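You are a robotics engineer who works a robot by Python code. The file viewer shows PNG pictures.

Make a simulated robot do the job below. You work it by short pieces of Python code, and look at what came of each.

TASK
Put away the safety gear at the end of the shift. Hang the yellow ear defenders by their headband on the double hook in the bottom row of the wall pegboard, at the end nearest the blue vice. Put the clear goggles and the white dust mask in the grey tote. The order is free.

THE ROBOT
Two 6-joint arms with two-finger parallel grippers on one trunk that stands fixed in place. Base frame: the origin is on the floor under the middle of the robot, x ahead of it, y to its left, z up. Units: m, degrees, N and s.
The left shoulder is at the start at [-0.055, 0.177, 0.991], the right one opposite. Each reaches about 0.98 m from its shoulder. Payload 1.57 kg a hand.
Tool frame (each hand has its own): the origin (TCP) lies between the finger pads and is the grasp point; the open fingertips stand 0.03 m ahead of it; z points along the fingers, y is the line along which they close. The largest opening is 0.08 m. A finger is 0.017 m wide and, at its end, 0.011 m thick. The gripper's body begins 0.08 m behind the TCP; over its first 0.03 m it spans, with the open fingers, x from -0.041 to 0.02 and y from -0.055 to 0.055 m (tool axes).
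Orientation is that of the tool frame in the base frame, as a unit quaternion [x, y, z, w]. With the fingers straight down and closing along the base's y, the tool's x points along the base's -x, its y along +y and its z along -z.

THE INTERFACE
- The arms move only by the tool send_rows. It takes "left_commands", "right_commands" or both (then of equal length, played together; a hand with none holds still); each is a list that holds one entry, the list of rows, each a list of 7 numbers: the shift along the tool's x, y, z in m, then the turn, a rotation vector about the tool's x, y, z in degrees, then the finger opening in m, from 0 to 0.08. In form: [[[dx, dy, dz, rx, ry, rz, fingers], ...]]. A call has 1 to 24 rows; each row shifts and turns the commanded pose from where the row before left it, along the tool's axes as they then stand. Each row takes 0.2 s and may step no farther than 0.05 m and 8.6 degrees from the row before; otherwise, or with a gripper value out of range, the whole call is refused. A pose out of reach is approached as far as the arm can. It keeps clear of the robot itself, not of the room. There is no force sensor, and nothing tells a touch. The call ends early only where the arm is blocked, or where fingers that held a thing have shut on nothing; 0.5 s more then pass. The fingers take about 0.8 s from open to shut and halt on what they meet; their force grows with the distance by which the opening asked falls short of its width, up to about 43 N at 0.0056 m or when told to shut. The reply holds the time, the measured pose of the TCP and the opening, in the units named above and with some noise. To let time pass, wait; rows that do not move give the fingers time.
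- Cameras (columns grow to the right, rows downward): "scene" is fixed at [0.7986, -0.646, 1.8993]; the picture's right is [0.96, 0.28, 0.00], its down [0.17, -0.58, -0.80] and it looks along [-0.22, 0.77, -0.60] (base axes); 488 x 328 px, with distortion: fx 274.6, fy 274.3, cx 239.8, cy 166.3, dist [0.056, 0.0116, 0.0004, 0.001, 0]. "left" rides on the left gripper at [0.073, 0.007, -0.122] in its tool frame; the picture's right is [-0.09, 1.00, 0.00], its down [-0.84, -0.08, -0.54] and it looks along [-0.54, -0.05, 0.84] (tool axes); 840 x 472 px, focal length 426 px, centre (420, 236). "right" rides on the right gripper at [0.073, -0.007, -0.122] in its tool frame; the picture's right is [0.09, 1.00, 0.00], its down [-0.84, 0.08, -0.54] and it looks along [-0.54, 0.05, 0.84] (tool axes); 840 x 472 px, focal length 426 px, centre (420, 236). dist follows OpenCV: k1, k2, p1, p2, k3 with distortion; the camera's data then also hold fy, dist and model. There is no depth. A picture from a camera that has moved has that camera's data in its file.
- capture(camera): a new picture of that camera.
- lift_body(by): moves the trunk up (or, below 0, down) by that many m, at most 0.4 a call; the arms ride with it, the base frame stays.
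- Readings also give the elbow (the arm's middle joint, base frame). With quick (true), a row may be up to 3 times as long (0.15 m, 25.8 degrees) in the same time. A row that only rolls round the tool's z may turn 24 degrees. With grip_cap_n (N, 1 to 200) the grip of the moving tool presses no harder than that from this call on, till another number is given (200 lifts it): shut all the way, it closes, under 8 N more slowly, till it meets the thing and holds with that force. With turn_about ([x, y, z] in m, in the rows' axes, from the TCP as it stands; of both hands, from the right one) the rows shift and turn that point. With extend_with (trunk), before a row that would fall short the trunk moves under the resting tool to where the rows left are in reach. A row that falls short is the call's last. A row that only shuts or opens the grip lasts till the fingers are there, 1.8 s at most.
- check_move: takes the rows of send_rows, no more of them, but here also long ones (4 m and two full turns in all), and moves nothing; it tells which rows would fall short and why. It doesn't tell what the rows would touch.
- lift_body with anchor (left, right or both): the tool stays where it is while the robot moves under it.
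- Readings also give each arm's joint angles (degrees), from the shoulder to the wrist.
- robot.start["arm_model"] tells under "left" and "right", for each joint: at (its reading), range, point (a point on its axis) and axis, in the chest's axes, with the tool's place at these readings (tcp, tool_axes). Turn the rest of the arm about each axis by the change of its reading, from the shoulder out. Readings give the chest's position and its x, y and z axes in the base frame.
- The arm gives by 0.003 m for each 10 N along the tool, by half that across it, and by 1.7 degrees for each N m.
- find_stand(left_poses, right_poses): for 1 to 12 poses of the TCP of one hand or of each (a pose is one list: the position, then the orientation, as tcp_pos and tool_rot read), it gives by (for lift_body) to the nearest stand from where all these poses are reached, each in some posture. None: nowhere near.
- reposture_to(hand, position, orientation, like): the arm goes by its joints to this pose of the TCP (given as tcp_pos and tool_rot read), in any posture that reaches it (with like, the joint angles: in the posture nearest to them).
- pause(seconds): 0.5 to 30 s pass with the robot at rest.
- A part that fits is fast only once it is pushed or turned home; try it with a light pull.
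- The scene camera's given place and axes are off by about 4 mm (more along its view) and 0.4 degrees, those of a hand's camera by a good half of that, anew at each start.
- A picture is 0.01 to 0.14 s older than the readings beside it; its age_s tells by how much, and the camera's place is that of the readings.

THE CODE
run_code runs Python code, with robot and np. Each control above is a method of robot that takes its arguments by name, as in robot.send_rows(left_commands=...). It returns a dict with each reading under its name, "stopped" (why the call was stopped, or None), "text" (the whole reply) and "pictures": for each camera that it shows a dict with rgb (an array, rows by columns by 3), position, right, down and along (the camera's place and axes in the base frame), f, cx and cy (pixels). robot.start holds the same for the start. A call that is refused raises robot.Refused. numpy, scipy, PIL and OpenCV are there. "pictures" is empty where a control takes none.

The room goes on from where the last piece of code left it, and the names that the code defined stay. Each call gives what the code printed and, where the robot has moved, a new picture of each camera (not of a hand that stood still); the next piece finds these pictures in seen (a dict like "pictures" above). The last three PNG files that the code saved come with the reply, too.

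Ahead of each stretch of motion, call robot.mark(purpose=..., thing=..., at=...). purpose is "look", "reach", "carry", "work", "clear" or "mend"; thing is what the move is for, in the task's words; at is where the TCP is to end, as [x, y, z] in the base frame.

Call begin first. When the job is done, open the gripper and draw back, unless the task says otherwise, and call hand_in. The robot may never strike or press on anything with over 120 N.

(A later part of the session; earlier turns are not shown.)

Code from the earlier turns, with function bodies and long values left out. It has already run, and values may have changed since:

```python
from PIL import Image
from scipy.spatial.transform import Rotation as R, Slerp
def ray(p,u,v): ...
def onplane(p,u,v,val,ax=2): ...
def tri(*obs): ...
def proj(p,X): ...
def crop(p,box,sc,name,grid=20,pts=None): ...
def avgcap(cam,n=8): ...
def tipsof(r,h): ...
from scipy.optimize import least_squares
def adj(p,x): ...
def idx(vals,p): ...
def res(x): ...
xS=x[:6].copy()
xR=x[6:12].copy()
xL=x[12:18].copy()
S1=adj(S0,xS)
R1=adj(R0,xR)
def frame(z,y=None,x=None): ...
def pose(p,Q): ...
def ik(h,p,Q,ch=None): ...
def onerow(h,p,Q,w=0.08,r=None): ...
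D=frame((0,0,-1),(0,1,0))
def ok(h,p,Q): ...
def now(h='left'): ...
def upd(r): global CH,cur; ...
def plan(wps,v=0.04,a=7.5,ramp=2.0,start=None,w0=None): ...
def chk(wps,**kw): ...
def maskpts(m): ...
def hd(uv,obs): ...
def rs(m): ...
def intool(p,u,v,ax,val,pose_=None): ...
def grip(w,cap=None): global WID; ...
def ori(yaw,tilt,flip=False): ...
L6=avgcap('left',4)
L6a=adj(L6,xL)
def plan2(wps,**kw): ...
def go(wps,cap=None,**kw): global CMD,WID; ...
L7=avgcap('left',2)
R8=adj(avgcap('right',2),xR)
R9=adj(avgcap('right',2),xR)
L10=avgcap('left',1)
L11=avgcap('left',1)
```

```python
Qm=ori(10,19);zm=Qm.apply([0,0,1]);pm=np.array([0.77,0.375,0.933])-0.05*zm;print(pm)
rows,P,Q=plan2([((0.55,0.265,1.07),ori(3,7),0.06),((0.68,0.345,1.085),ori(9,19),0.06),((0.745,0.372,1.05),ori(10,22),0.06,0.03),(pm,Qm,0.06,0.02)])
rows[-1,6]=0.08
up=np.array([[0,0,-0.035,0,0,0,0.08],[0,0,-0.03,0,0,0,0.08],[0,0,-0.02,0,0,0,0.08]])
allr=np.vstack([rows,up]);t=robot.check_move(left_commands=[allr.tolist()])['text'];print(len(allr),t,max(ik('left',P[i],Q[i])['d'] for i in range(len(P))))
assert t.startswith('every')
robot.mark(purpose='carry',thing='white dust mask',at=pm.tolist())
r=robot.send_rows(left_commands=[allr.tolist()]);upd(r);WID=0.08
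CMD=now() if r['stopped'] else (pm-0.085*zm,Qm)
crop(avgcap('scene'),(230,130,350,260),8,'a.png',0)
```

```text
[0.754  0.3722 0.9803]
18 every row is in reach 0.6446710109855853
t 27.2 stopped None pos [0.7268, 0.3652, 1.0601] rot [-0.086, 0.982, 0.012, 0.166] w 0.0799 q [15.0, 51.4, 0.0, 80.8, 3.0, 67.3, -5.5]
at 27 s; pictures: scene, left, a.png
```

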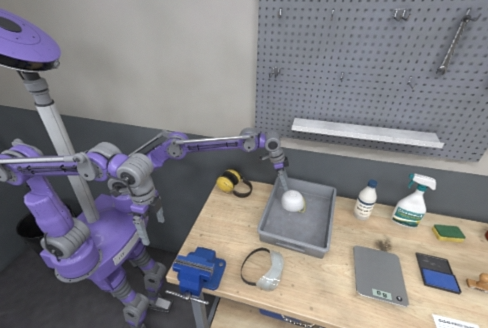

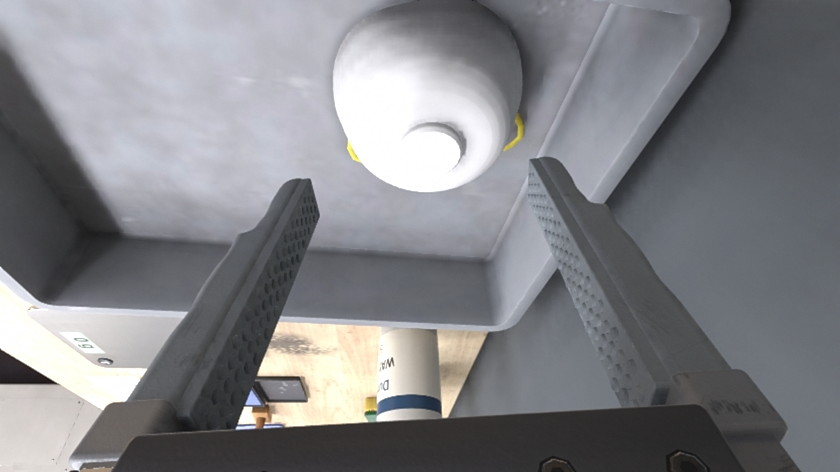

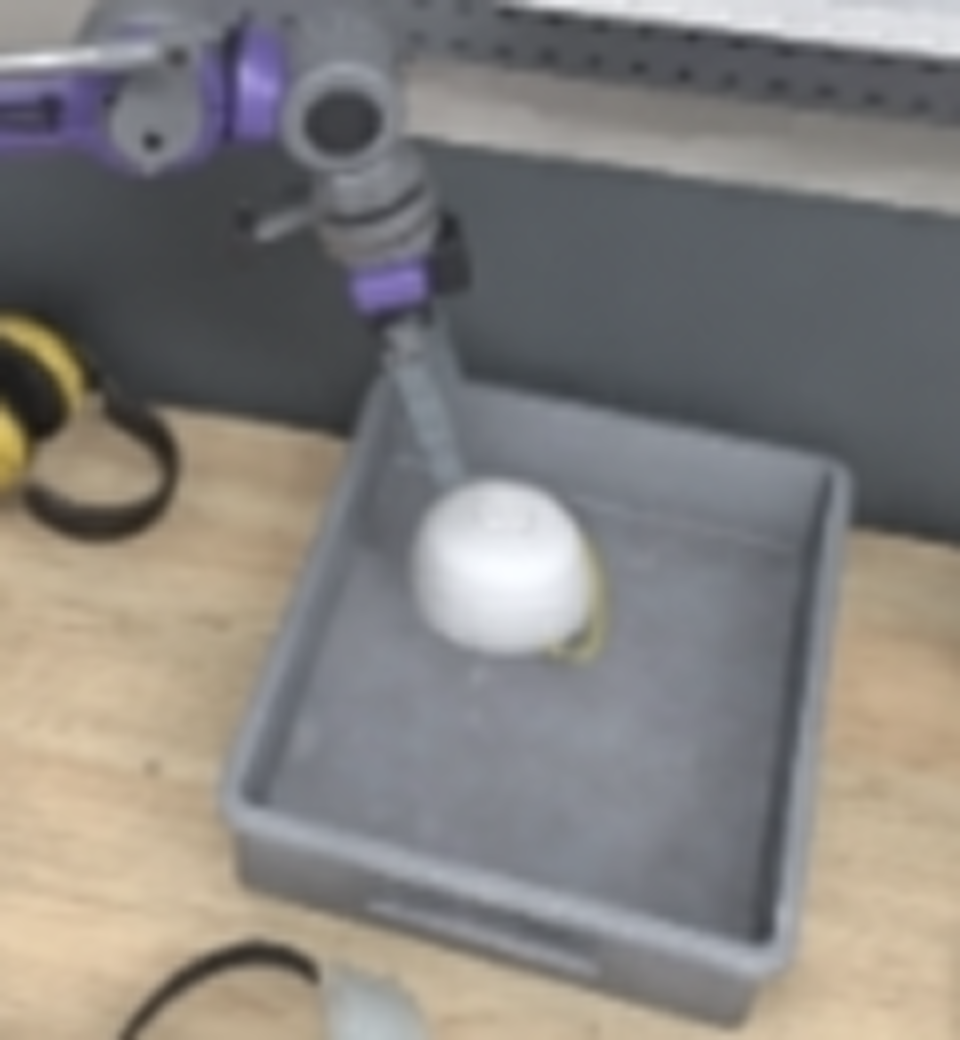

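```python
L12a=adj(seen['left'],xL)
print('mask',onplane(L12a,432,154,0.972))
print('floor corners',onplane(L12a,487,260,0.91),onplane(L12a,85,233,0.91),'rim',onplane(L12a,503,330,0.978),onplane(L12a,38,305,0.978))
print('rim near inner',onplane(L6a,268,284,0.978),onplane(L6a,737,285,0.978))
for z in (0.965,0.975,0.985):
    print(z)
    print(' L6 rear',[onplane(L6a,*uv,z)[:2] for uv in [(100,348),(130,352.5),(160,351),(185,343)]],'front',[onplane(L6a,*uv,z)[:2] for uv in [(110,371),(140,375),(170,373)]])
    print(' R1 rear',[onplane(R1,*uv,z)[:2] for uv in [(480,395),(500,402),(520,403)]],'front',[onplane(R1,*uv,z)[:2] for uv in [(480,417),(500,421),(520,420)]])
    print(' S rear',[onplane(S1,*uv,z)[:2] for uv in [(268.5,276),(271,270),(271.8,263)]],'front',[onplane(S1,*uv,z)[:2] for uv in [(278,277),(280.5,270),(282,262)]])
print('strap end',tri((L6a,55,291),(S1,255.5,284),(R1,449,348)))
print('strap back',onplane(L6a,125,201,0.908),onplane(R1,510,288,0.908),onplane(S1,242,264,0.917))
print('bottom rear',onplane(L6a,105,280,0.907),onplane(R1,535,355,0.907),'front',onplane(L6a,115,309,0.907),onplane(R1,527,375,0.907))
```

```text
mask [0.7729 0.3764 0.972 ]
floor corners [0.9601 0.4542 0.91  ] [0.9356 0.0882 0.91  ] rim [0.9758 0.4642 0.978 ] [0.9426 0.079  0.978 ]
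rim near inner [0.6653 0.1068 0.978 ] [0.6886 0.4804 0.978 ]
0.965
 L6 rear [array([ 0.7546, -0.0852]), array([ 0.7633, -0.06  ]), array([ 0.7627, -0.0301]), array([ 0.7519, -0.001 ])] front [array([ 0.7924, -0.0952]), array([ 0.8012, -0.0682]), array([ 0.7996, -0.0361])]
 R1 rear [array([ 0.7508, -0.0647]), array([ 0.7621, -0.0374]), array([ 0.7618, -0.0119])] front [array([ 0.7951, -0.0571]), array([ 0.8012, -0.0296]), array([ 0.7966, -0.0041])]
 S rear [array([ 0.7409, -0.0816]), array([ 0.7454, -0.0556]), array([ 0.743 , -0.0262])] front [array([ 0.7748, -0.0759]), array([ 0.7792, -0.0459]), array([ 0.7796, -0.0113])]
0.975
 L6 rear [array([ 0.7416, -0.0723]), array([ 0.75  , -0.0482]), array([ 0.7495, -0.0194]), array([0.7391, 0.0085])] front [array([ 0.7779, -0.0819]), array([ 0.7864, -0.056 ]), array([ 0.7849, -0.0252])]
 R1 rear [array([ 0.7376, -0.0682]), array([ 0.7486, -0.0417]), array([ 0.7482, -0.017 ])] front [array([ 0.7805, -0.0608]), array([ 0.7864, -0.0342]), array([ 0.782 , -0.0094])]
 S rear [array([ 0.7416, -0.0876]), array([ 0.7459, -0.0619]), array([ 0.7436, -0.0328])] front [array([ 0.7751, -0.082 ]), array([ 0.7795, -0.0523]), array([ 0.7798, -0.0181])]
0.985
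 L6 rear [array([ 0.7287, -0.0594]), array([ 0.7368, -0.0363]), array([ 0.7362, -0.0087]), array([0.7263, 0.0181])] front [array([ 0.7635, -0.0686]), array([ 0.7717, -0.0438]), array([ 0.7702, -0.0142])]
 R1 rear [array([ 0.7244, -0.0717]), array([ 0.735, -0.046]), array([ 0.7347, -0.022 ])] front [array([ 0.766 , -0.0645]), array([ 0.7717, -0.0387]), array([ 0.7674, -0.0147])]
 S rear [array([ 0.7422, -0.0936]), array([ 0.7465, -0.0682]), array([ 0.7442, -0.0394])] front [array([ 0.7754, -0.0881]), array([ 0.7797, -0.0587]), array([ 0.78  , -0.0249])]
strap end (array([ 0.6987, -0.1102,  0.9411]), [0.0012, 0.0011, 0.0015])
strap back [ 0.6261 -0.0273  0.908 ] [ 0.6246 -0.0434  0.908 ] [ 0.6264 -0.0311  0.917 ]
bottom rear [ 0.72   -0.0956  0.907 ] [0.7371 0.0147 0.907 ] front [ 0.7634 -0.1077  0.907 ] [0.778  0.0134 0.907 ]
at 27 s; pictures: none, as the robot has not moved
```

```python
Qg=ori(-8,23)*R.from_euler('z',-90,degrees=True);zg=Qg.apply([0,0,1]);print(Qg.as_matrix().T)
pg=np.array([0.764,-0.043,0.966]);print(ik('left',pg,Qg))
robot.mark(purpose='reach',thing='clear goggles',at=pg.tolist())
r=go([((0.715,0.15,1.08),Slerp([0,1],R.concatenate([CMD[1],Qg]))(0.55),0.08),(pg-0.105*zg+[0,0.025,0],Slerp([0,1],R.concatenate([CMD[1],Qg]))(0.96),0.08),(pg-0.075*zg,Qg,0.08,0.025)])
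L13=avgcap('left',3);L13a=adj(L13,xL);R13=adj(avgcap('right',2),xR)
gp=[[0.746,-0.04,0.977],[0.782,-0.045,0.977]]
crop(L13a,(150,0,690,330),2.4,'a.png',20,gp);crop(R13,(400,230,620,430),4,'b.png',20,gp)
```

```text
[[-0.1392 -0.9903 -0.    ]
 [-0.9115  0.1281 -0.3907]
 [ 0.3869 -0.0544 -0.9205]]
{'d': np.float64(0.6405474339348357), 'q': array([-16.7712,  61.4331,   0.    ,  89.3464,  -4.956 ,  63.5671,
        99.8248])}
13 rows, dmax 0.64 every row is in reach
t 30.2 stopped None pos [0.7332, -0.0391, 1.0324] rot [-0.641, 0.742, -0.149, 0.13] w 0.0799 q [-17.3, 51.4, 0.0, 86.6, -5.3, 63.9, 100.1]
err [-0.0018 -0.0002 -0.0026] [ 0.1358  0.1795 -0.3316]
at 30 s; pictures: scene, left, a.png, b.png
```

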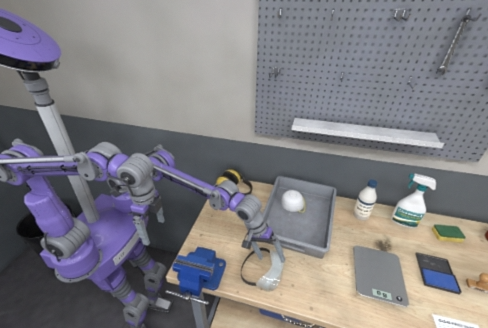

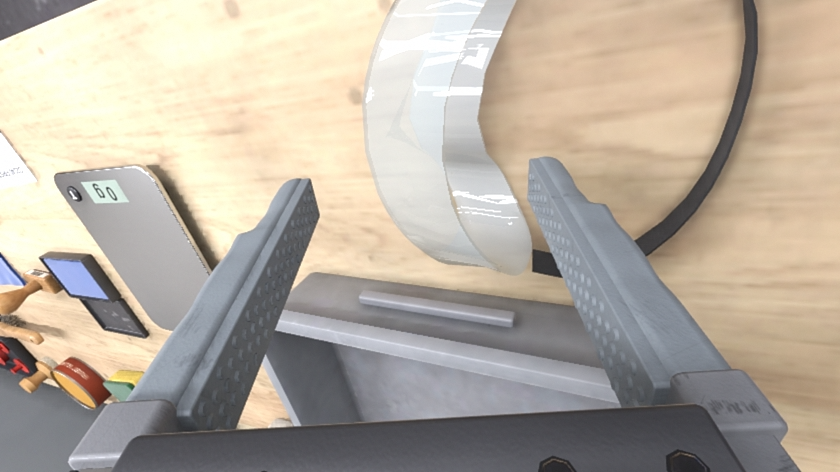

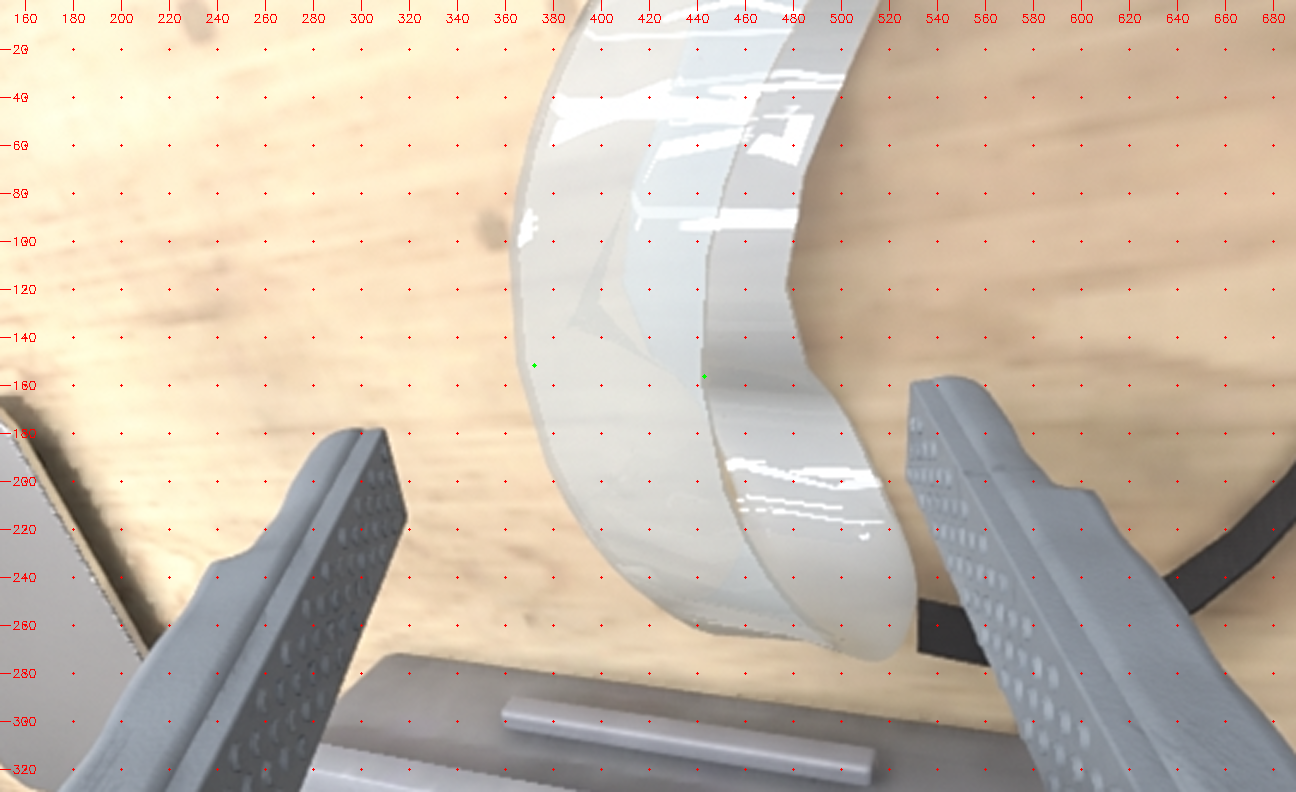

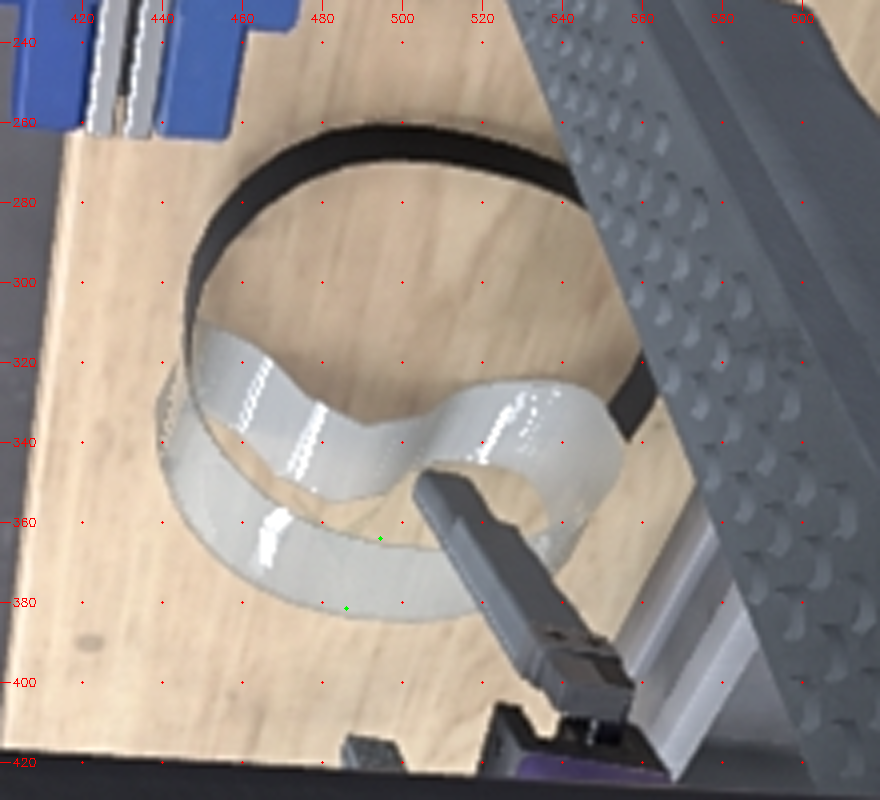

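```python
pg=np.array([0.766,-0.043,0.967])
robot.mark(purpose='reach',thing='clear goggles',at=pg.tolist())
r=go([(pg,Qg,0.07)],v=0.018)
Image.fromarray(avgcap('left',1)['rgb']).save('a.png')
if not r['stopped']:
    r=grip(0.0,14)
    Image.fromarray(avgcap('left',1)['rgb']).save('a.png')
    if r['left_width']>0.015:
        robot.mark(purpose='carry',thing='clear goggles',at=[0.82,0.2,0.98])
        r=go([(pg+[-0.012,0.005,0.06],Qg,0.0)],v=0.022)
R14=adj(avgcap('right',2),xR);S14=adj(avgcap('scene'),xS);L14a=adj(avgcap('left',2),xL)
crop(R14,(400,230,620,430),4,'b.png',20);crop(S14,(220,190,310,300),9,'c.png',10)
```

```text
6 rows, dmax 0.643 every row is in reach
t 31.9 stopped None pos [0.7658, -0.0433, 0.9661] rot [-0.644, 0.739, -0.151, 0.129] w 0.0698 q [-16.7, 61.9, 0.0, 88.9, -4.8, 63.7, 99.8]
err [-0.0002 -0.0003 -0.0009] [-0.204   0.1237  0.0963]
t 33.2 stopped None pos [0.7644, -0.043, 0.9668] rot [-0.645, 0.739, -0.147, 0.127] w 0.0576 q [-16.7, 62.2, 0.0, 88.4, -4.7, 64.0, 99.8]
4 rows, dmax 0.645 every row is in reach
t 34.3 stopped stopped in row 4 (left hand): the held thing left the tool; the commanded pose is now the measured one pos [0.7548, -0.0394, 1.024] rot [-0.644, 0.739, -0.148, 0.129] w 0.0442 q [-16.8, 58.3, 0.0, 82.0, -5.0, 63.9, 100.0]
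t: 34.3
left_tcp_pos: [0.7548, -0.0394, 1.024]
left_tool_rot: [-0.644, 0.739, -0.148, 0.129]
left_width: 0.0442
left_joint angles: [-16.8, 58.3, 0.0, 82.0, -5.0, 63.9, 100.0]
left_elbow: [0.2721, 0.0931, 1.2103]
right_tcp_pos: [0.3798, -0.1765, 1.2352]
right_tool_rot: [0.0, 1.0, 0.0, 0.001]
right_width: 0.0799
right_joint angles: [0.1, -5.8, 0.0, 73.2, 0.0, 86.0, 0.0]
right_elbow: [-0.029, -0.1777, 1.3875]
left joints allow a turn about the tool's z of: [270.0, -70.0]
trunk travel left (down, up): [-0.327, 0.0]
chest position: [-0.0484, -0.0004, 1.0499]
chest axes: [[0.9977, 0.0, -0.068], [0.0, 1.0, 0.0], [0.068, 0.0, 0.9977]]
stopped in row 4 (left hand): the held thing left the tool; the commanded pose is now the measured one
at 35 s; pictures: scene, left, a.png, b.png, c.png
```

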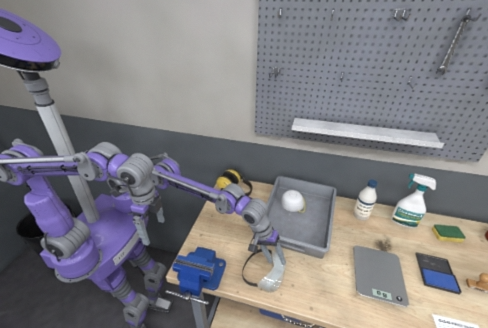

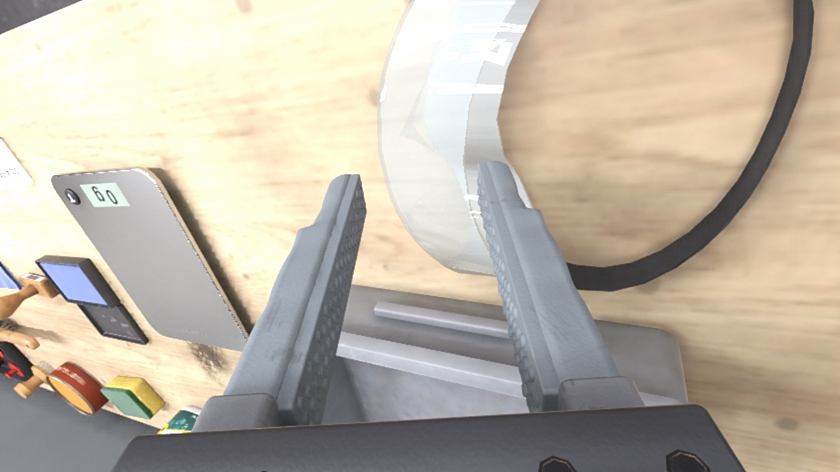

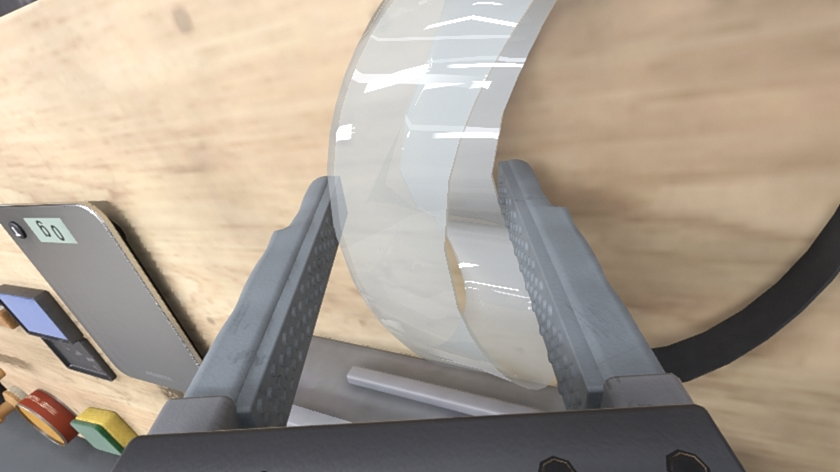

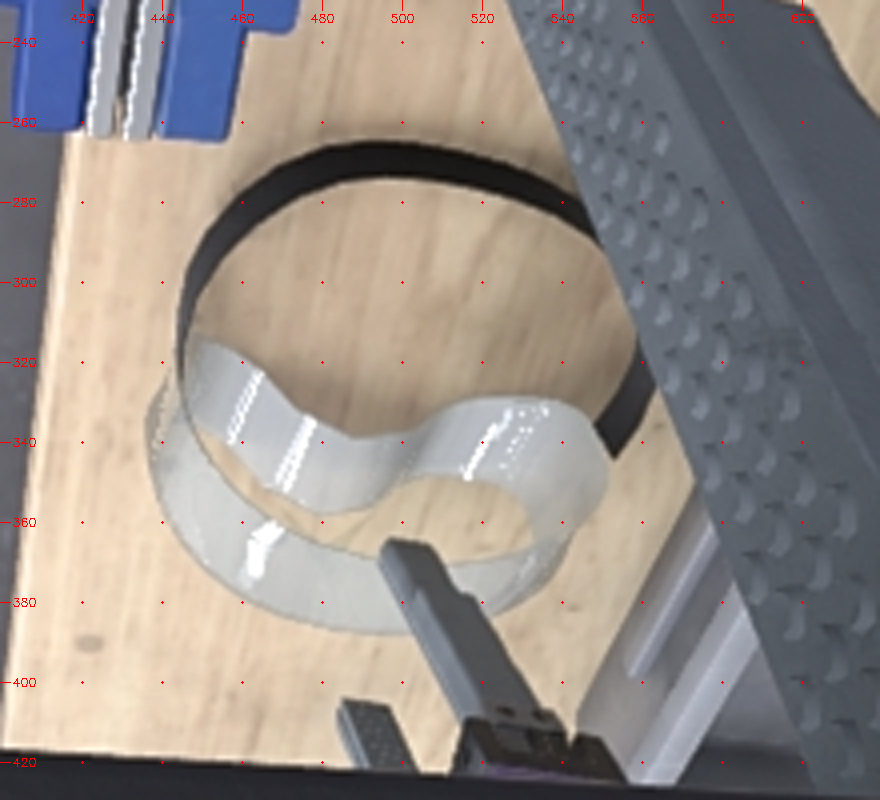

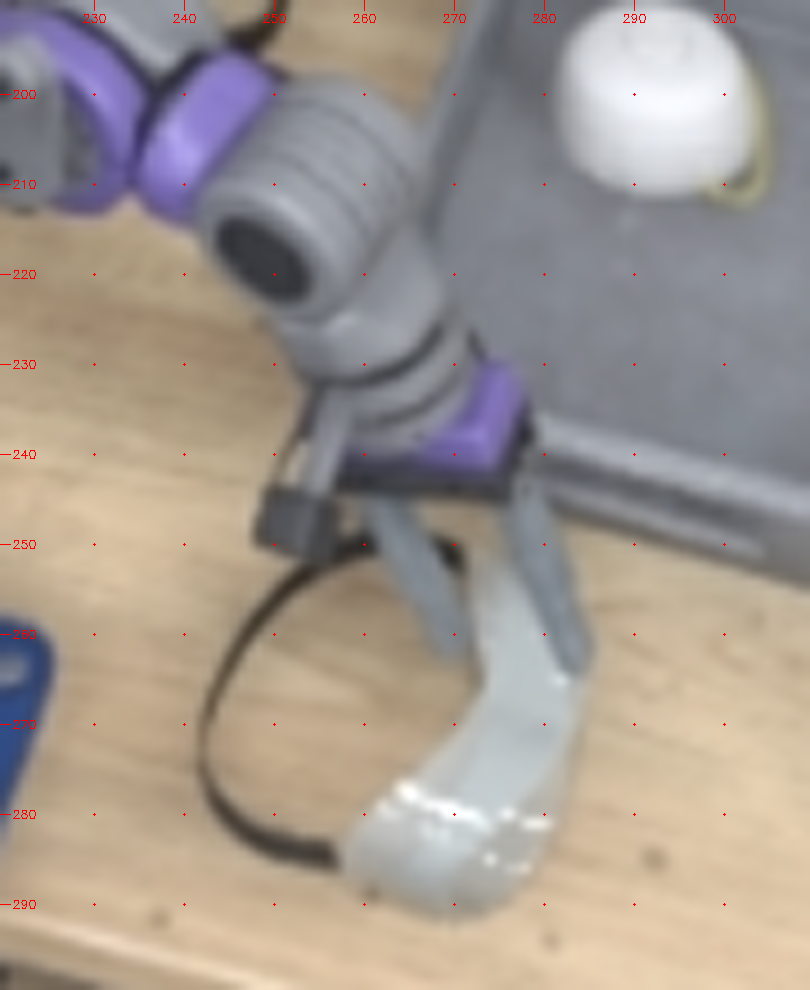

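```python
crop(L14a,(340,0,640,300),3.5,'a.png',20)
crop(L13a,(340,0,640,300),3.5,'b.png',20)
from scipy.spatial import cKDTree
ph=np.linspace(-0.5,np.pi+0.5,900)
def gcurves(g):
    x0,y0,yaw,hw,zt,n,kr,kf,dep,sf=g
    t=hw*np.sign(np.cos(ph))*abs(np.cos(ph))**(2/n);z=0.942+(zt-0.942)*np.sign(np.sin(ph))*abs(np.sin(ph))**(2/n)
    Rz=R.from_euler('z',yaw,degrees=True)
    return Rz.apply(np.stack([-kr*t*t,t,z],1))+[x0,y0,0],Rz.apply(np.stack([dep-kf*(t*sf)**2,t*sf,z],1))+[x0,y0,0]
obs=[(L13a,0,[(482,10),(466,42),(450,85),(443,125),(443,165),(452,200),(470,240),(492,264),(515,274)]),(L13a,1,[(394,2),(376,40),(363,100),(367,155),(382,200),(405,237),(436,261)]),
(L6a,0,[(100,348),(130,352.5),(160,351),(185,343),(210,325),(75,340)]),(L6a,1,[(110,371),(140,375),(170,373),(200,362),(222,342),(85,362)]),
(R1,0,[(480,395),(500,402),(520,403),(460,380)]),(R1,1,[(480,417),(500,421),(520,420),(455,403)]),(R13,0,[(460,345),(480,360),(500,366)]),(R13,1,[(445,358),(465,377),(495,384.5)])]
def rg(g):
    C=gcurves(g);r=[cKDTree(proj(p,C[k])).query(o)[0] for p,k,o in obs]
    i0=np.argmin(abs(ph));i1=np.argmin(abs(ph-np.pi))
    return np.concatenate(r+[(C[0][i0,:2]-[0.7213,0.0418])/0.002,(C[0][i1,:2]-[0.699,-0.110])/0.002,[(g[9]-1)/0.05]])
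o=least_squares(rg,[0.746,-0.04,-8,0.077,0.977,3.5,6,6,0.038,1],x_scale=[.01,.01,5,.01,.01,1,1,1,.01,.1]);g=o.x;print(g,np.sqrt(np.mean(o.fun**2)))
obs2=[(R14,0,[(457,348),(477,363),(490,367.5)]),(R14,1,[(440,359),(462,380),(492,387.5),(515,385)]),(L14a,1,[(409,2),(379,100),(385,185),(420,245)]),(L14a,0,[(465,150),(472,92),(465,190)])]
def rg2(d):
    gg=g.copy();gg[:3]+=d;C=gcurves(gg);return np.concatenate([cKDTree(proj(p,C[k])).query(o)[0] for p,k,o in obs2])
o=least_squares(rg2,[0.006,-0.004,0],x_scale=[.01,.01,5]);print(o.x,np.sqrt(np.mean(o.fun**2)));g2=g.copy();g2[:3]+=o.x
C=gcurves(g2);crop(L14a,(340,0,640,300),3.5,'a.png',20,np.vstack(C)[::15]);crop(R14,(400,230,620,430),4,'b.png',20,np.vstack(C)[::15]);crop(S14,(230,235,300,300),12,'c.png',10,np.vstack(C)[::15])
```

```text
[ 0.7457 -0.0411 -8.2043  0.0759  0.9781  3.582   5.9006  5.8693  0.0391
  0.9888] 1.373887478678787
[ 0.0076 -0.0032 -2.3148] 1.303157484790948
at 35 s; pictures: a.png, b.png, c.png
```

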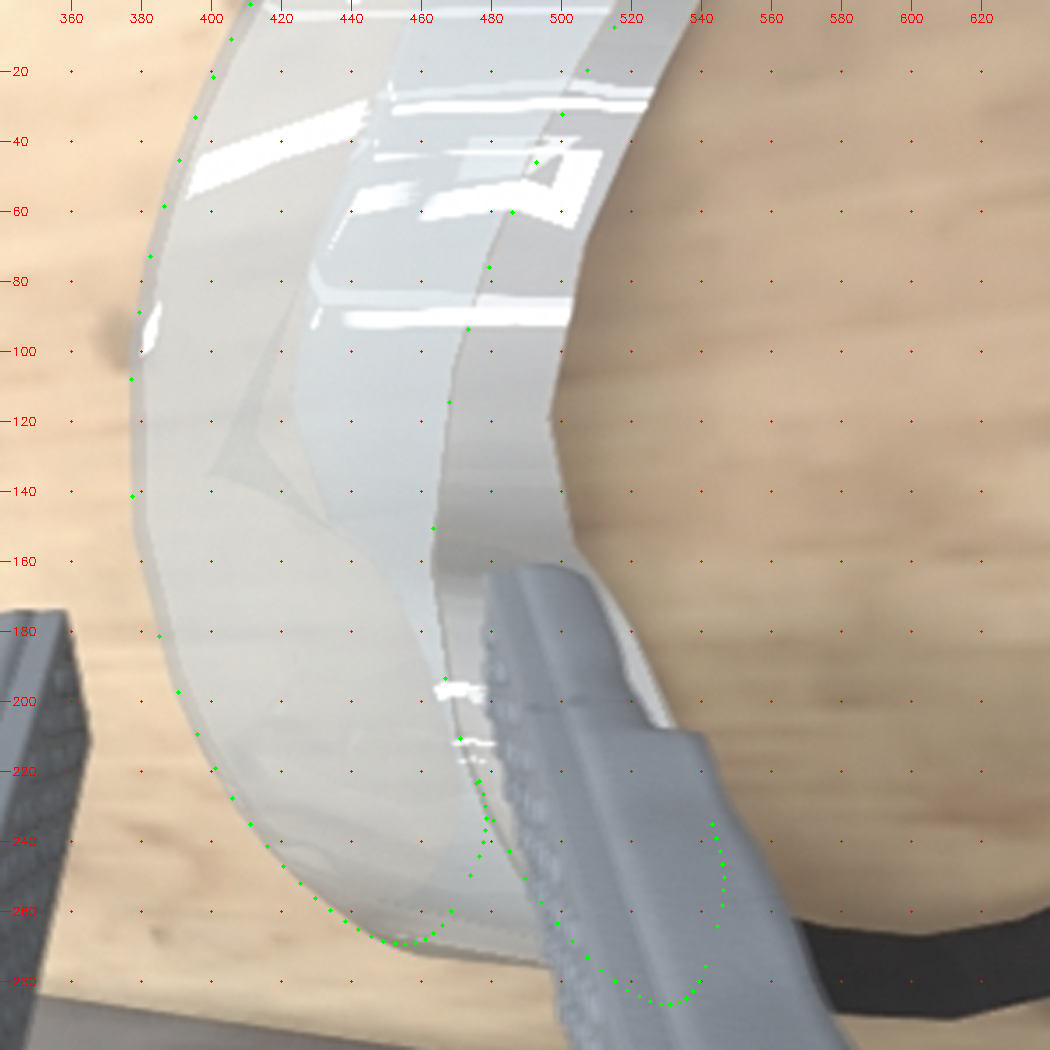

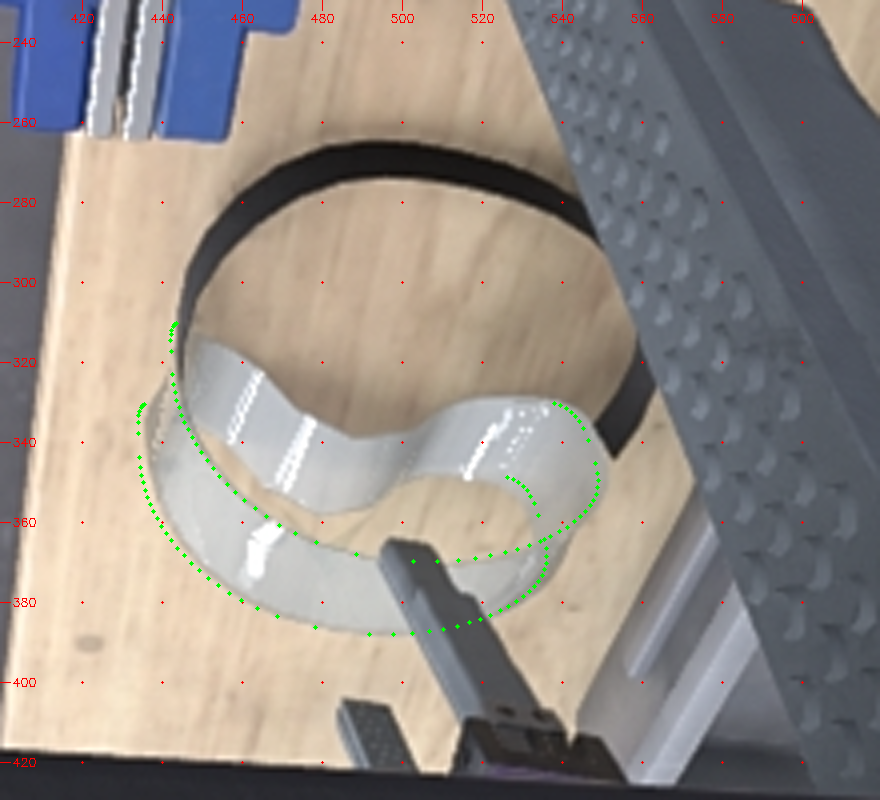

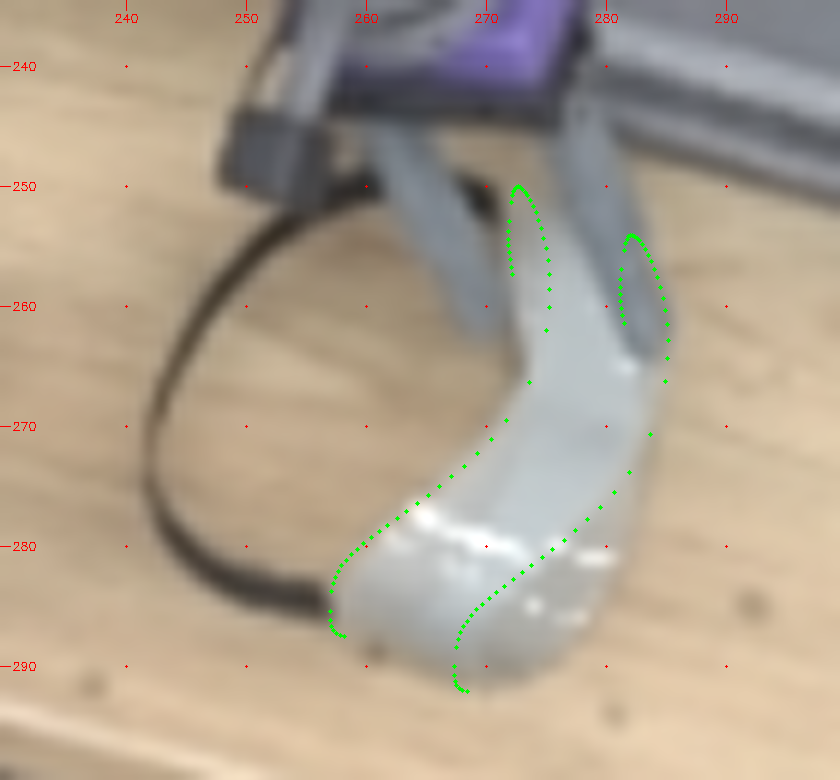

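```python
cy=np.radians(15.5);cdir=np.array([np.cos(cy),np.sin(cy),0]);tdir=np.array([np.sin(cy),-np.cos(cy),0])
zg=tdir*np.sin(np.radians(38))+np.array([0,0,-1])*np.cos(np.radians(38))
zg=R.from_rotvec(tdir*np.radians(5)).apply(zg);yg=R.from_rotvec(tdir*np.radians(5)).apply(-cdir)
Qg=frame(zg,yg);pg=np.array([0.770,-0.0046,0.956])-0.004*zg;print(zg,pg,ik('left',pg,Qg),ik('left',pg+[-0.02,0.015,0.09],Qg))
WID=0.06
robot.mark(purpose='mend',thing='clear goggles',at=pg.tolist())
r=go([(pg-0.075*zg,Qg,0.068),(pg,Qg,0.064,0.018)],cap=200)
L15a=adj(avgcap('left',1),xL);crop(adj(avgcap('right',2),xR),(400,230,620,430),4,'b.png',20,np.vstack(C)[::15])
```

```text
[ 0.2307 -0.5749 -0.785 ] [ 0.7691 -0.0023  0.9591] {'d': np.float64(0.6452815108538117), 'q': array([ -4.0793,  66.3844,   0.    ,  90.65  ,  35.7875,  71.111 ,
       100.4463])} {'d': np.float64(0.6438853529981227), 'q': array([-3.013 , 57.6197,  0.    , 83.0146, 36.0776, 71.7368, 99.5354])}
11 rows, dmax 0.646 every row is in reach
t 37.3 stopped None pos [0.7697, -0.0014, 0.9604] rot [0.743, -0.583, 0.284, 0.164] w 0.0646 q [-4.1, 66.5, 0.0, 90.5, 35.9, 71.1, 100.3]
err [0.0006 0.0009 0.0013] [-0.0132 -0.0233 -0.0111]
at 37 s; pictures: scene, left, b.png
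```

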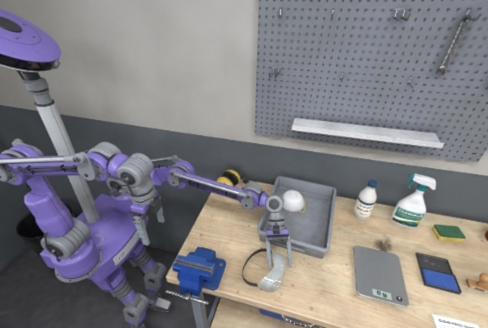

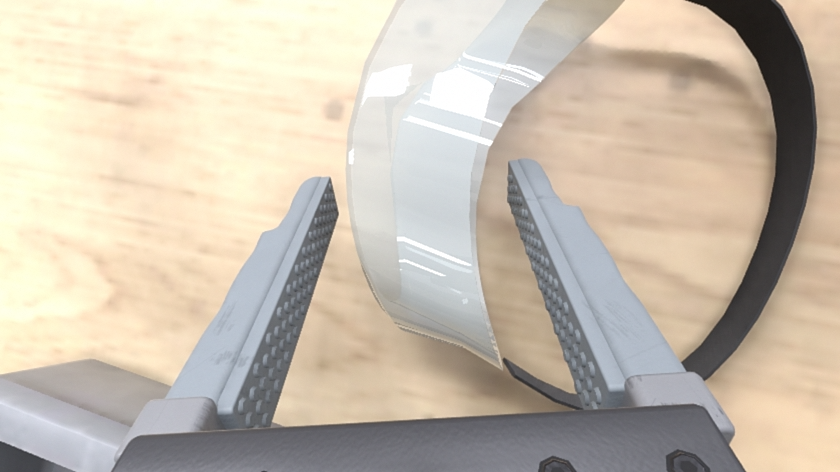

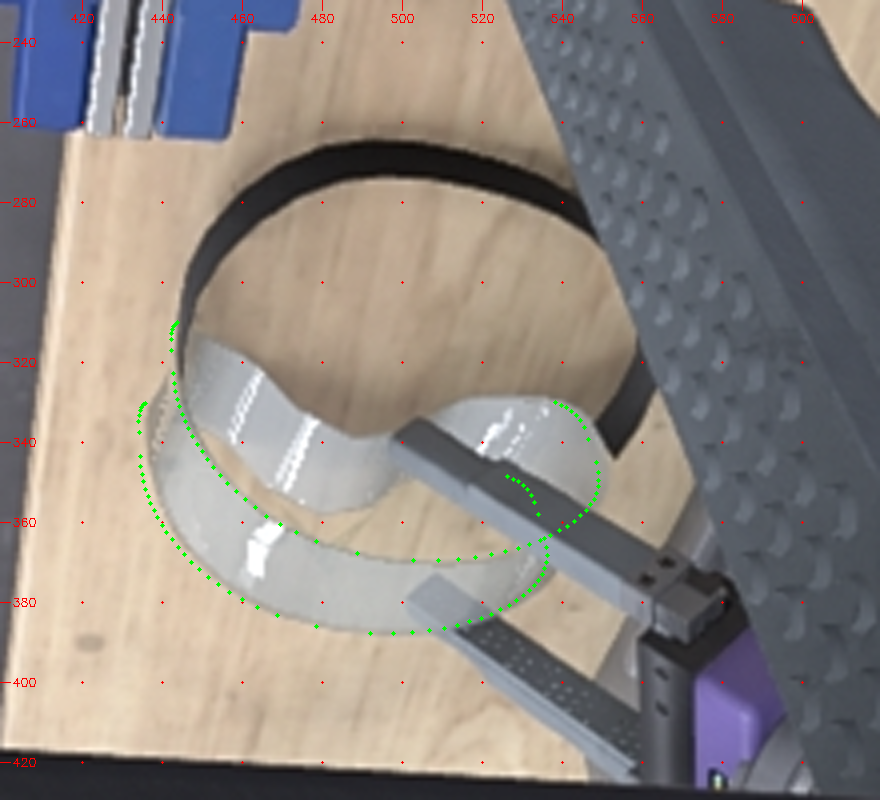

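```python
r=grip(0.026)
Image.fromarray(avgcap('left',1)['rgb']).save('a.png')
robot.mark(purpose='carry',thing='clear goggles',at=[0.805,0.275,0.967])
r=go([(pg+[-0.02,0.012,0.09],Qg,0.026)],v=0.025)
R16=adj(avgcap('right',2),xR);S16=adj(avgcap('scene'),xS);L16a=adj(avgcap('left',2),xL)
Cc=np.vstack(C)[::15]+[-0.02,0.012,0.09]
crop(R16,(400,270,620,450),4,'b.png',20,Cc);crop(S16,(220,190,310,300),9,'c.png',10,Cc)
```

```text
t 37.9 stopped None pos [0.7688, -0.001, 0.9606] rot [0.743, -0.583, 0.28, 0.171] w 0.0444 q [-3.9, 67.2, 0.0, 89.5, 36.2, 72.0, 100.7]
5 rows, dmax 0.646 every row is in reach
t 39.1 stopped None pos [0.7493, 0.0095, 1.0479] rot [0.743, -0.583, 0.285, 0.163] w 0.0434 q [-3.3, 57.3, 0.0, 83.7, 36.0, 71.5, 99.7]
err [ 0.0002 -0.0002 -0.0012] [ 0.0052 -0.1753  0.0402]
at 39 s; pictures: scene, left, a.png, b.png, c.png
```

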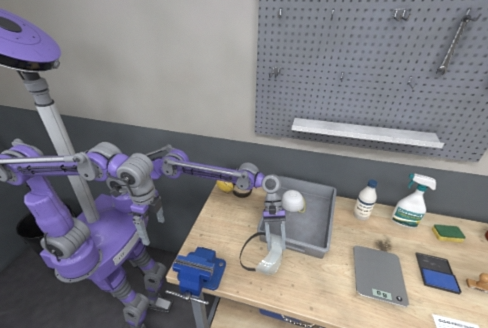

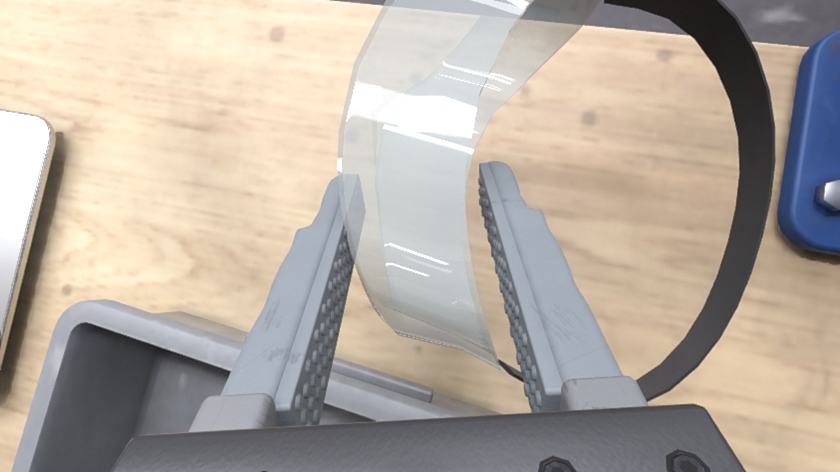

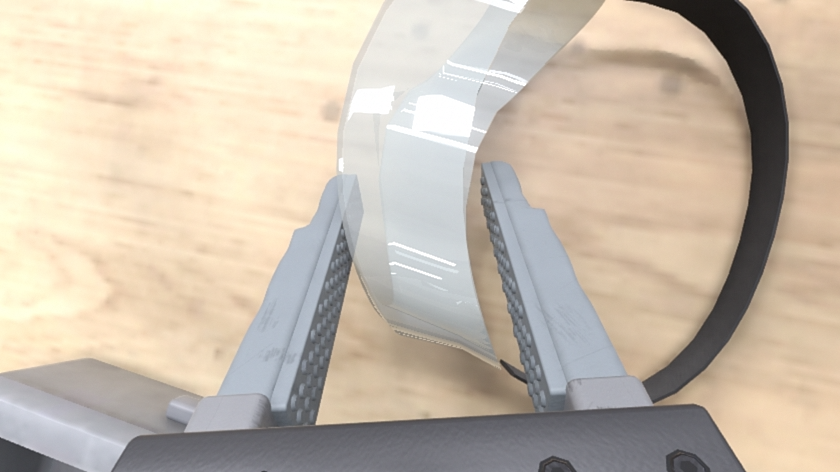

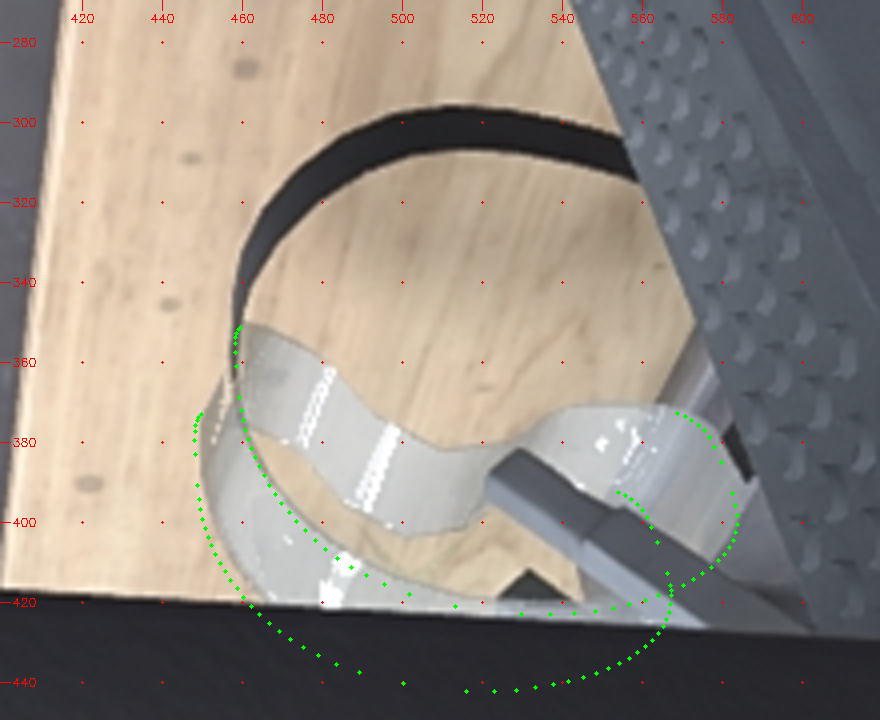

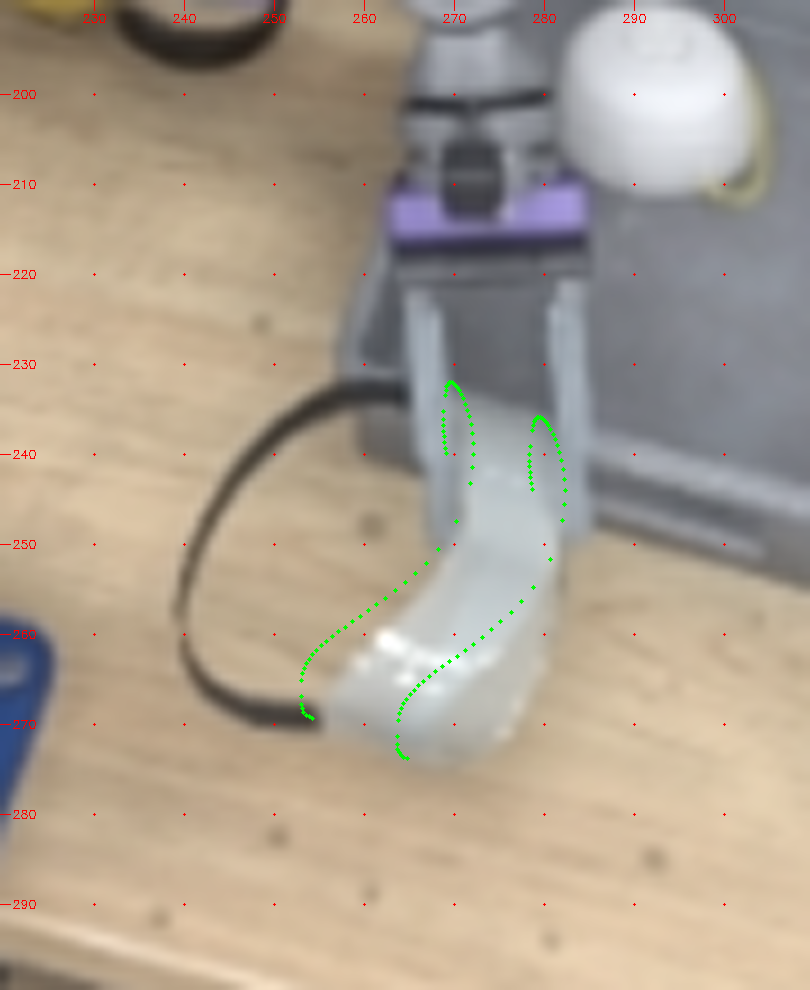

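```python
print('floor',tri((L12a,487,260),(S1,328,198.5)),tri((L12a,298,82),(S1,289.3,214),(L6a,529,326)))
Qlev=R.from_rotvec(-tdir*np.radians(5.5))*Qg
Qp=R.from_euler('z',46,degrees=True)*Qlev;pp=np.array([0.803,0.274,0.966])
print(ik('left',pp,Qp))
sl=Slerp([0,1],R.concatenate([Qg,Qp]))
robot.mark(purpose='carry',thing='clear goggles',at=pp.tolist())
r=go([((0.752,0.06,1.075),sl(0.25),0.026),((0.787,0.225,1.075),sl(0.92),0.026),((0.799,0.27,1.035),Qp,0.026,0.03),(pp,Qp,0.026,0.018)])
S17=adj(avgcap('scene'),xS);crop(S17,(240,150,350,270),8,'c.png',10)
```

```text
floor (array([0.9468, 0.4487, 0.9164]), [0.0031, 0.0031]) (array([0.772 , 0.3076, 0.924 ]), [0.0118, 0.0205, 0.0299])
{'d': np.float64(0.6299837555167003), 'q': array([ 13.2505,  60.6061,   0.    ,  95.3272,  29.67  ,  59.6283,
       129.5378])}
13 rows, dmax 0.644 every row is in reach
t 42.0 stopped None pos [0.8022, 0.2743, 0.9656] rot [0.915, -0.233, 0.318, 0.083] w 0.0434 q [13.3, 60.6, 0.0, 95.6, 29.9, 59.4, 129.1]
err [-0.0008  0.0003 -0.0004] [ 0.0695 -0.474  -0.1444]
at 42 s; pictures: scene, left, c.png
```

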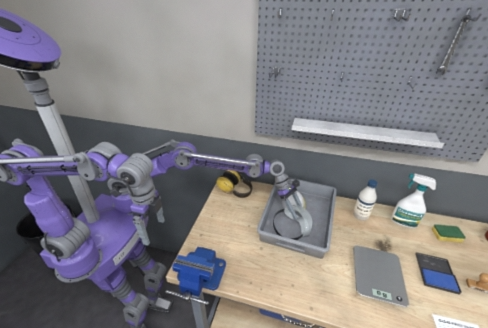

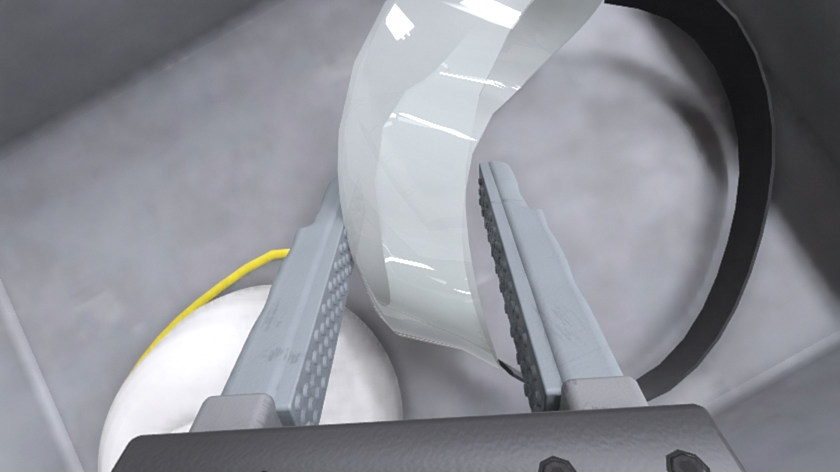

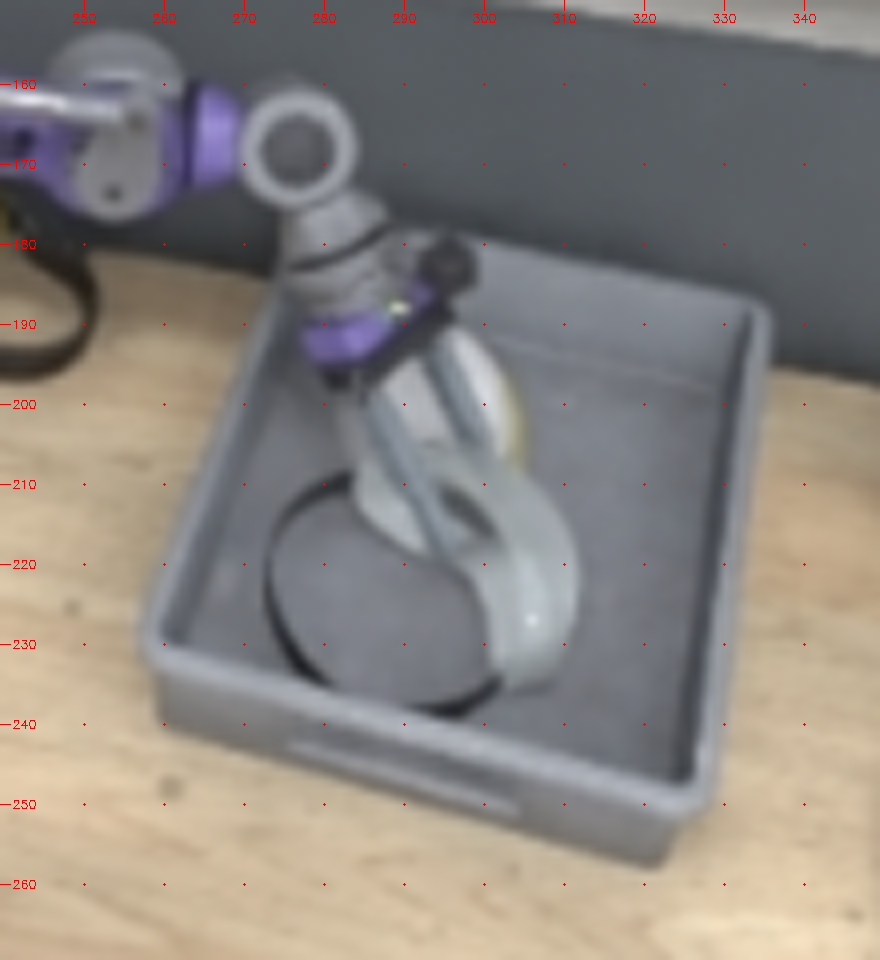

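```python
crop(L6,(560,0,840,140),4.5,'a.png',20)
crop(L7,(660,130,840,350),4.5,'b.png',20)
crop(L11,(640,0,840,310),3.5,'c.png',20)
```

```text
at 42 s; pictures: a.png, b.png, c.png
```

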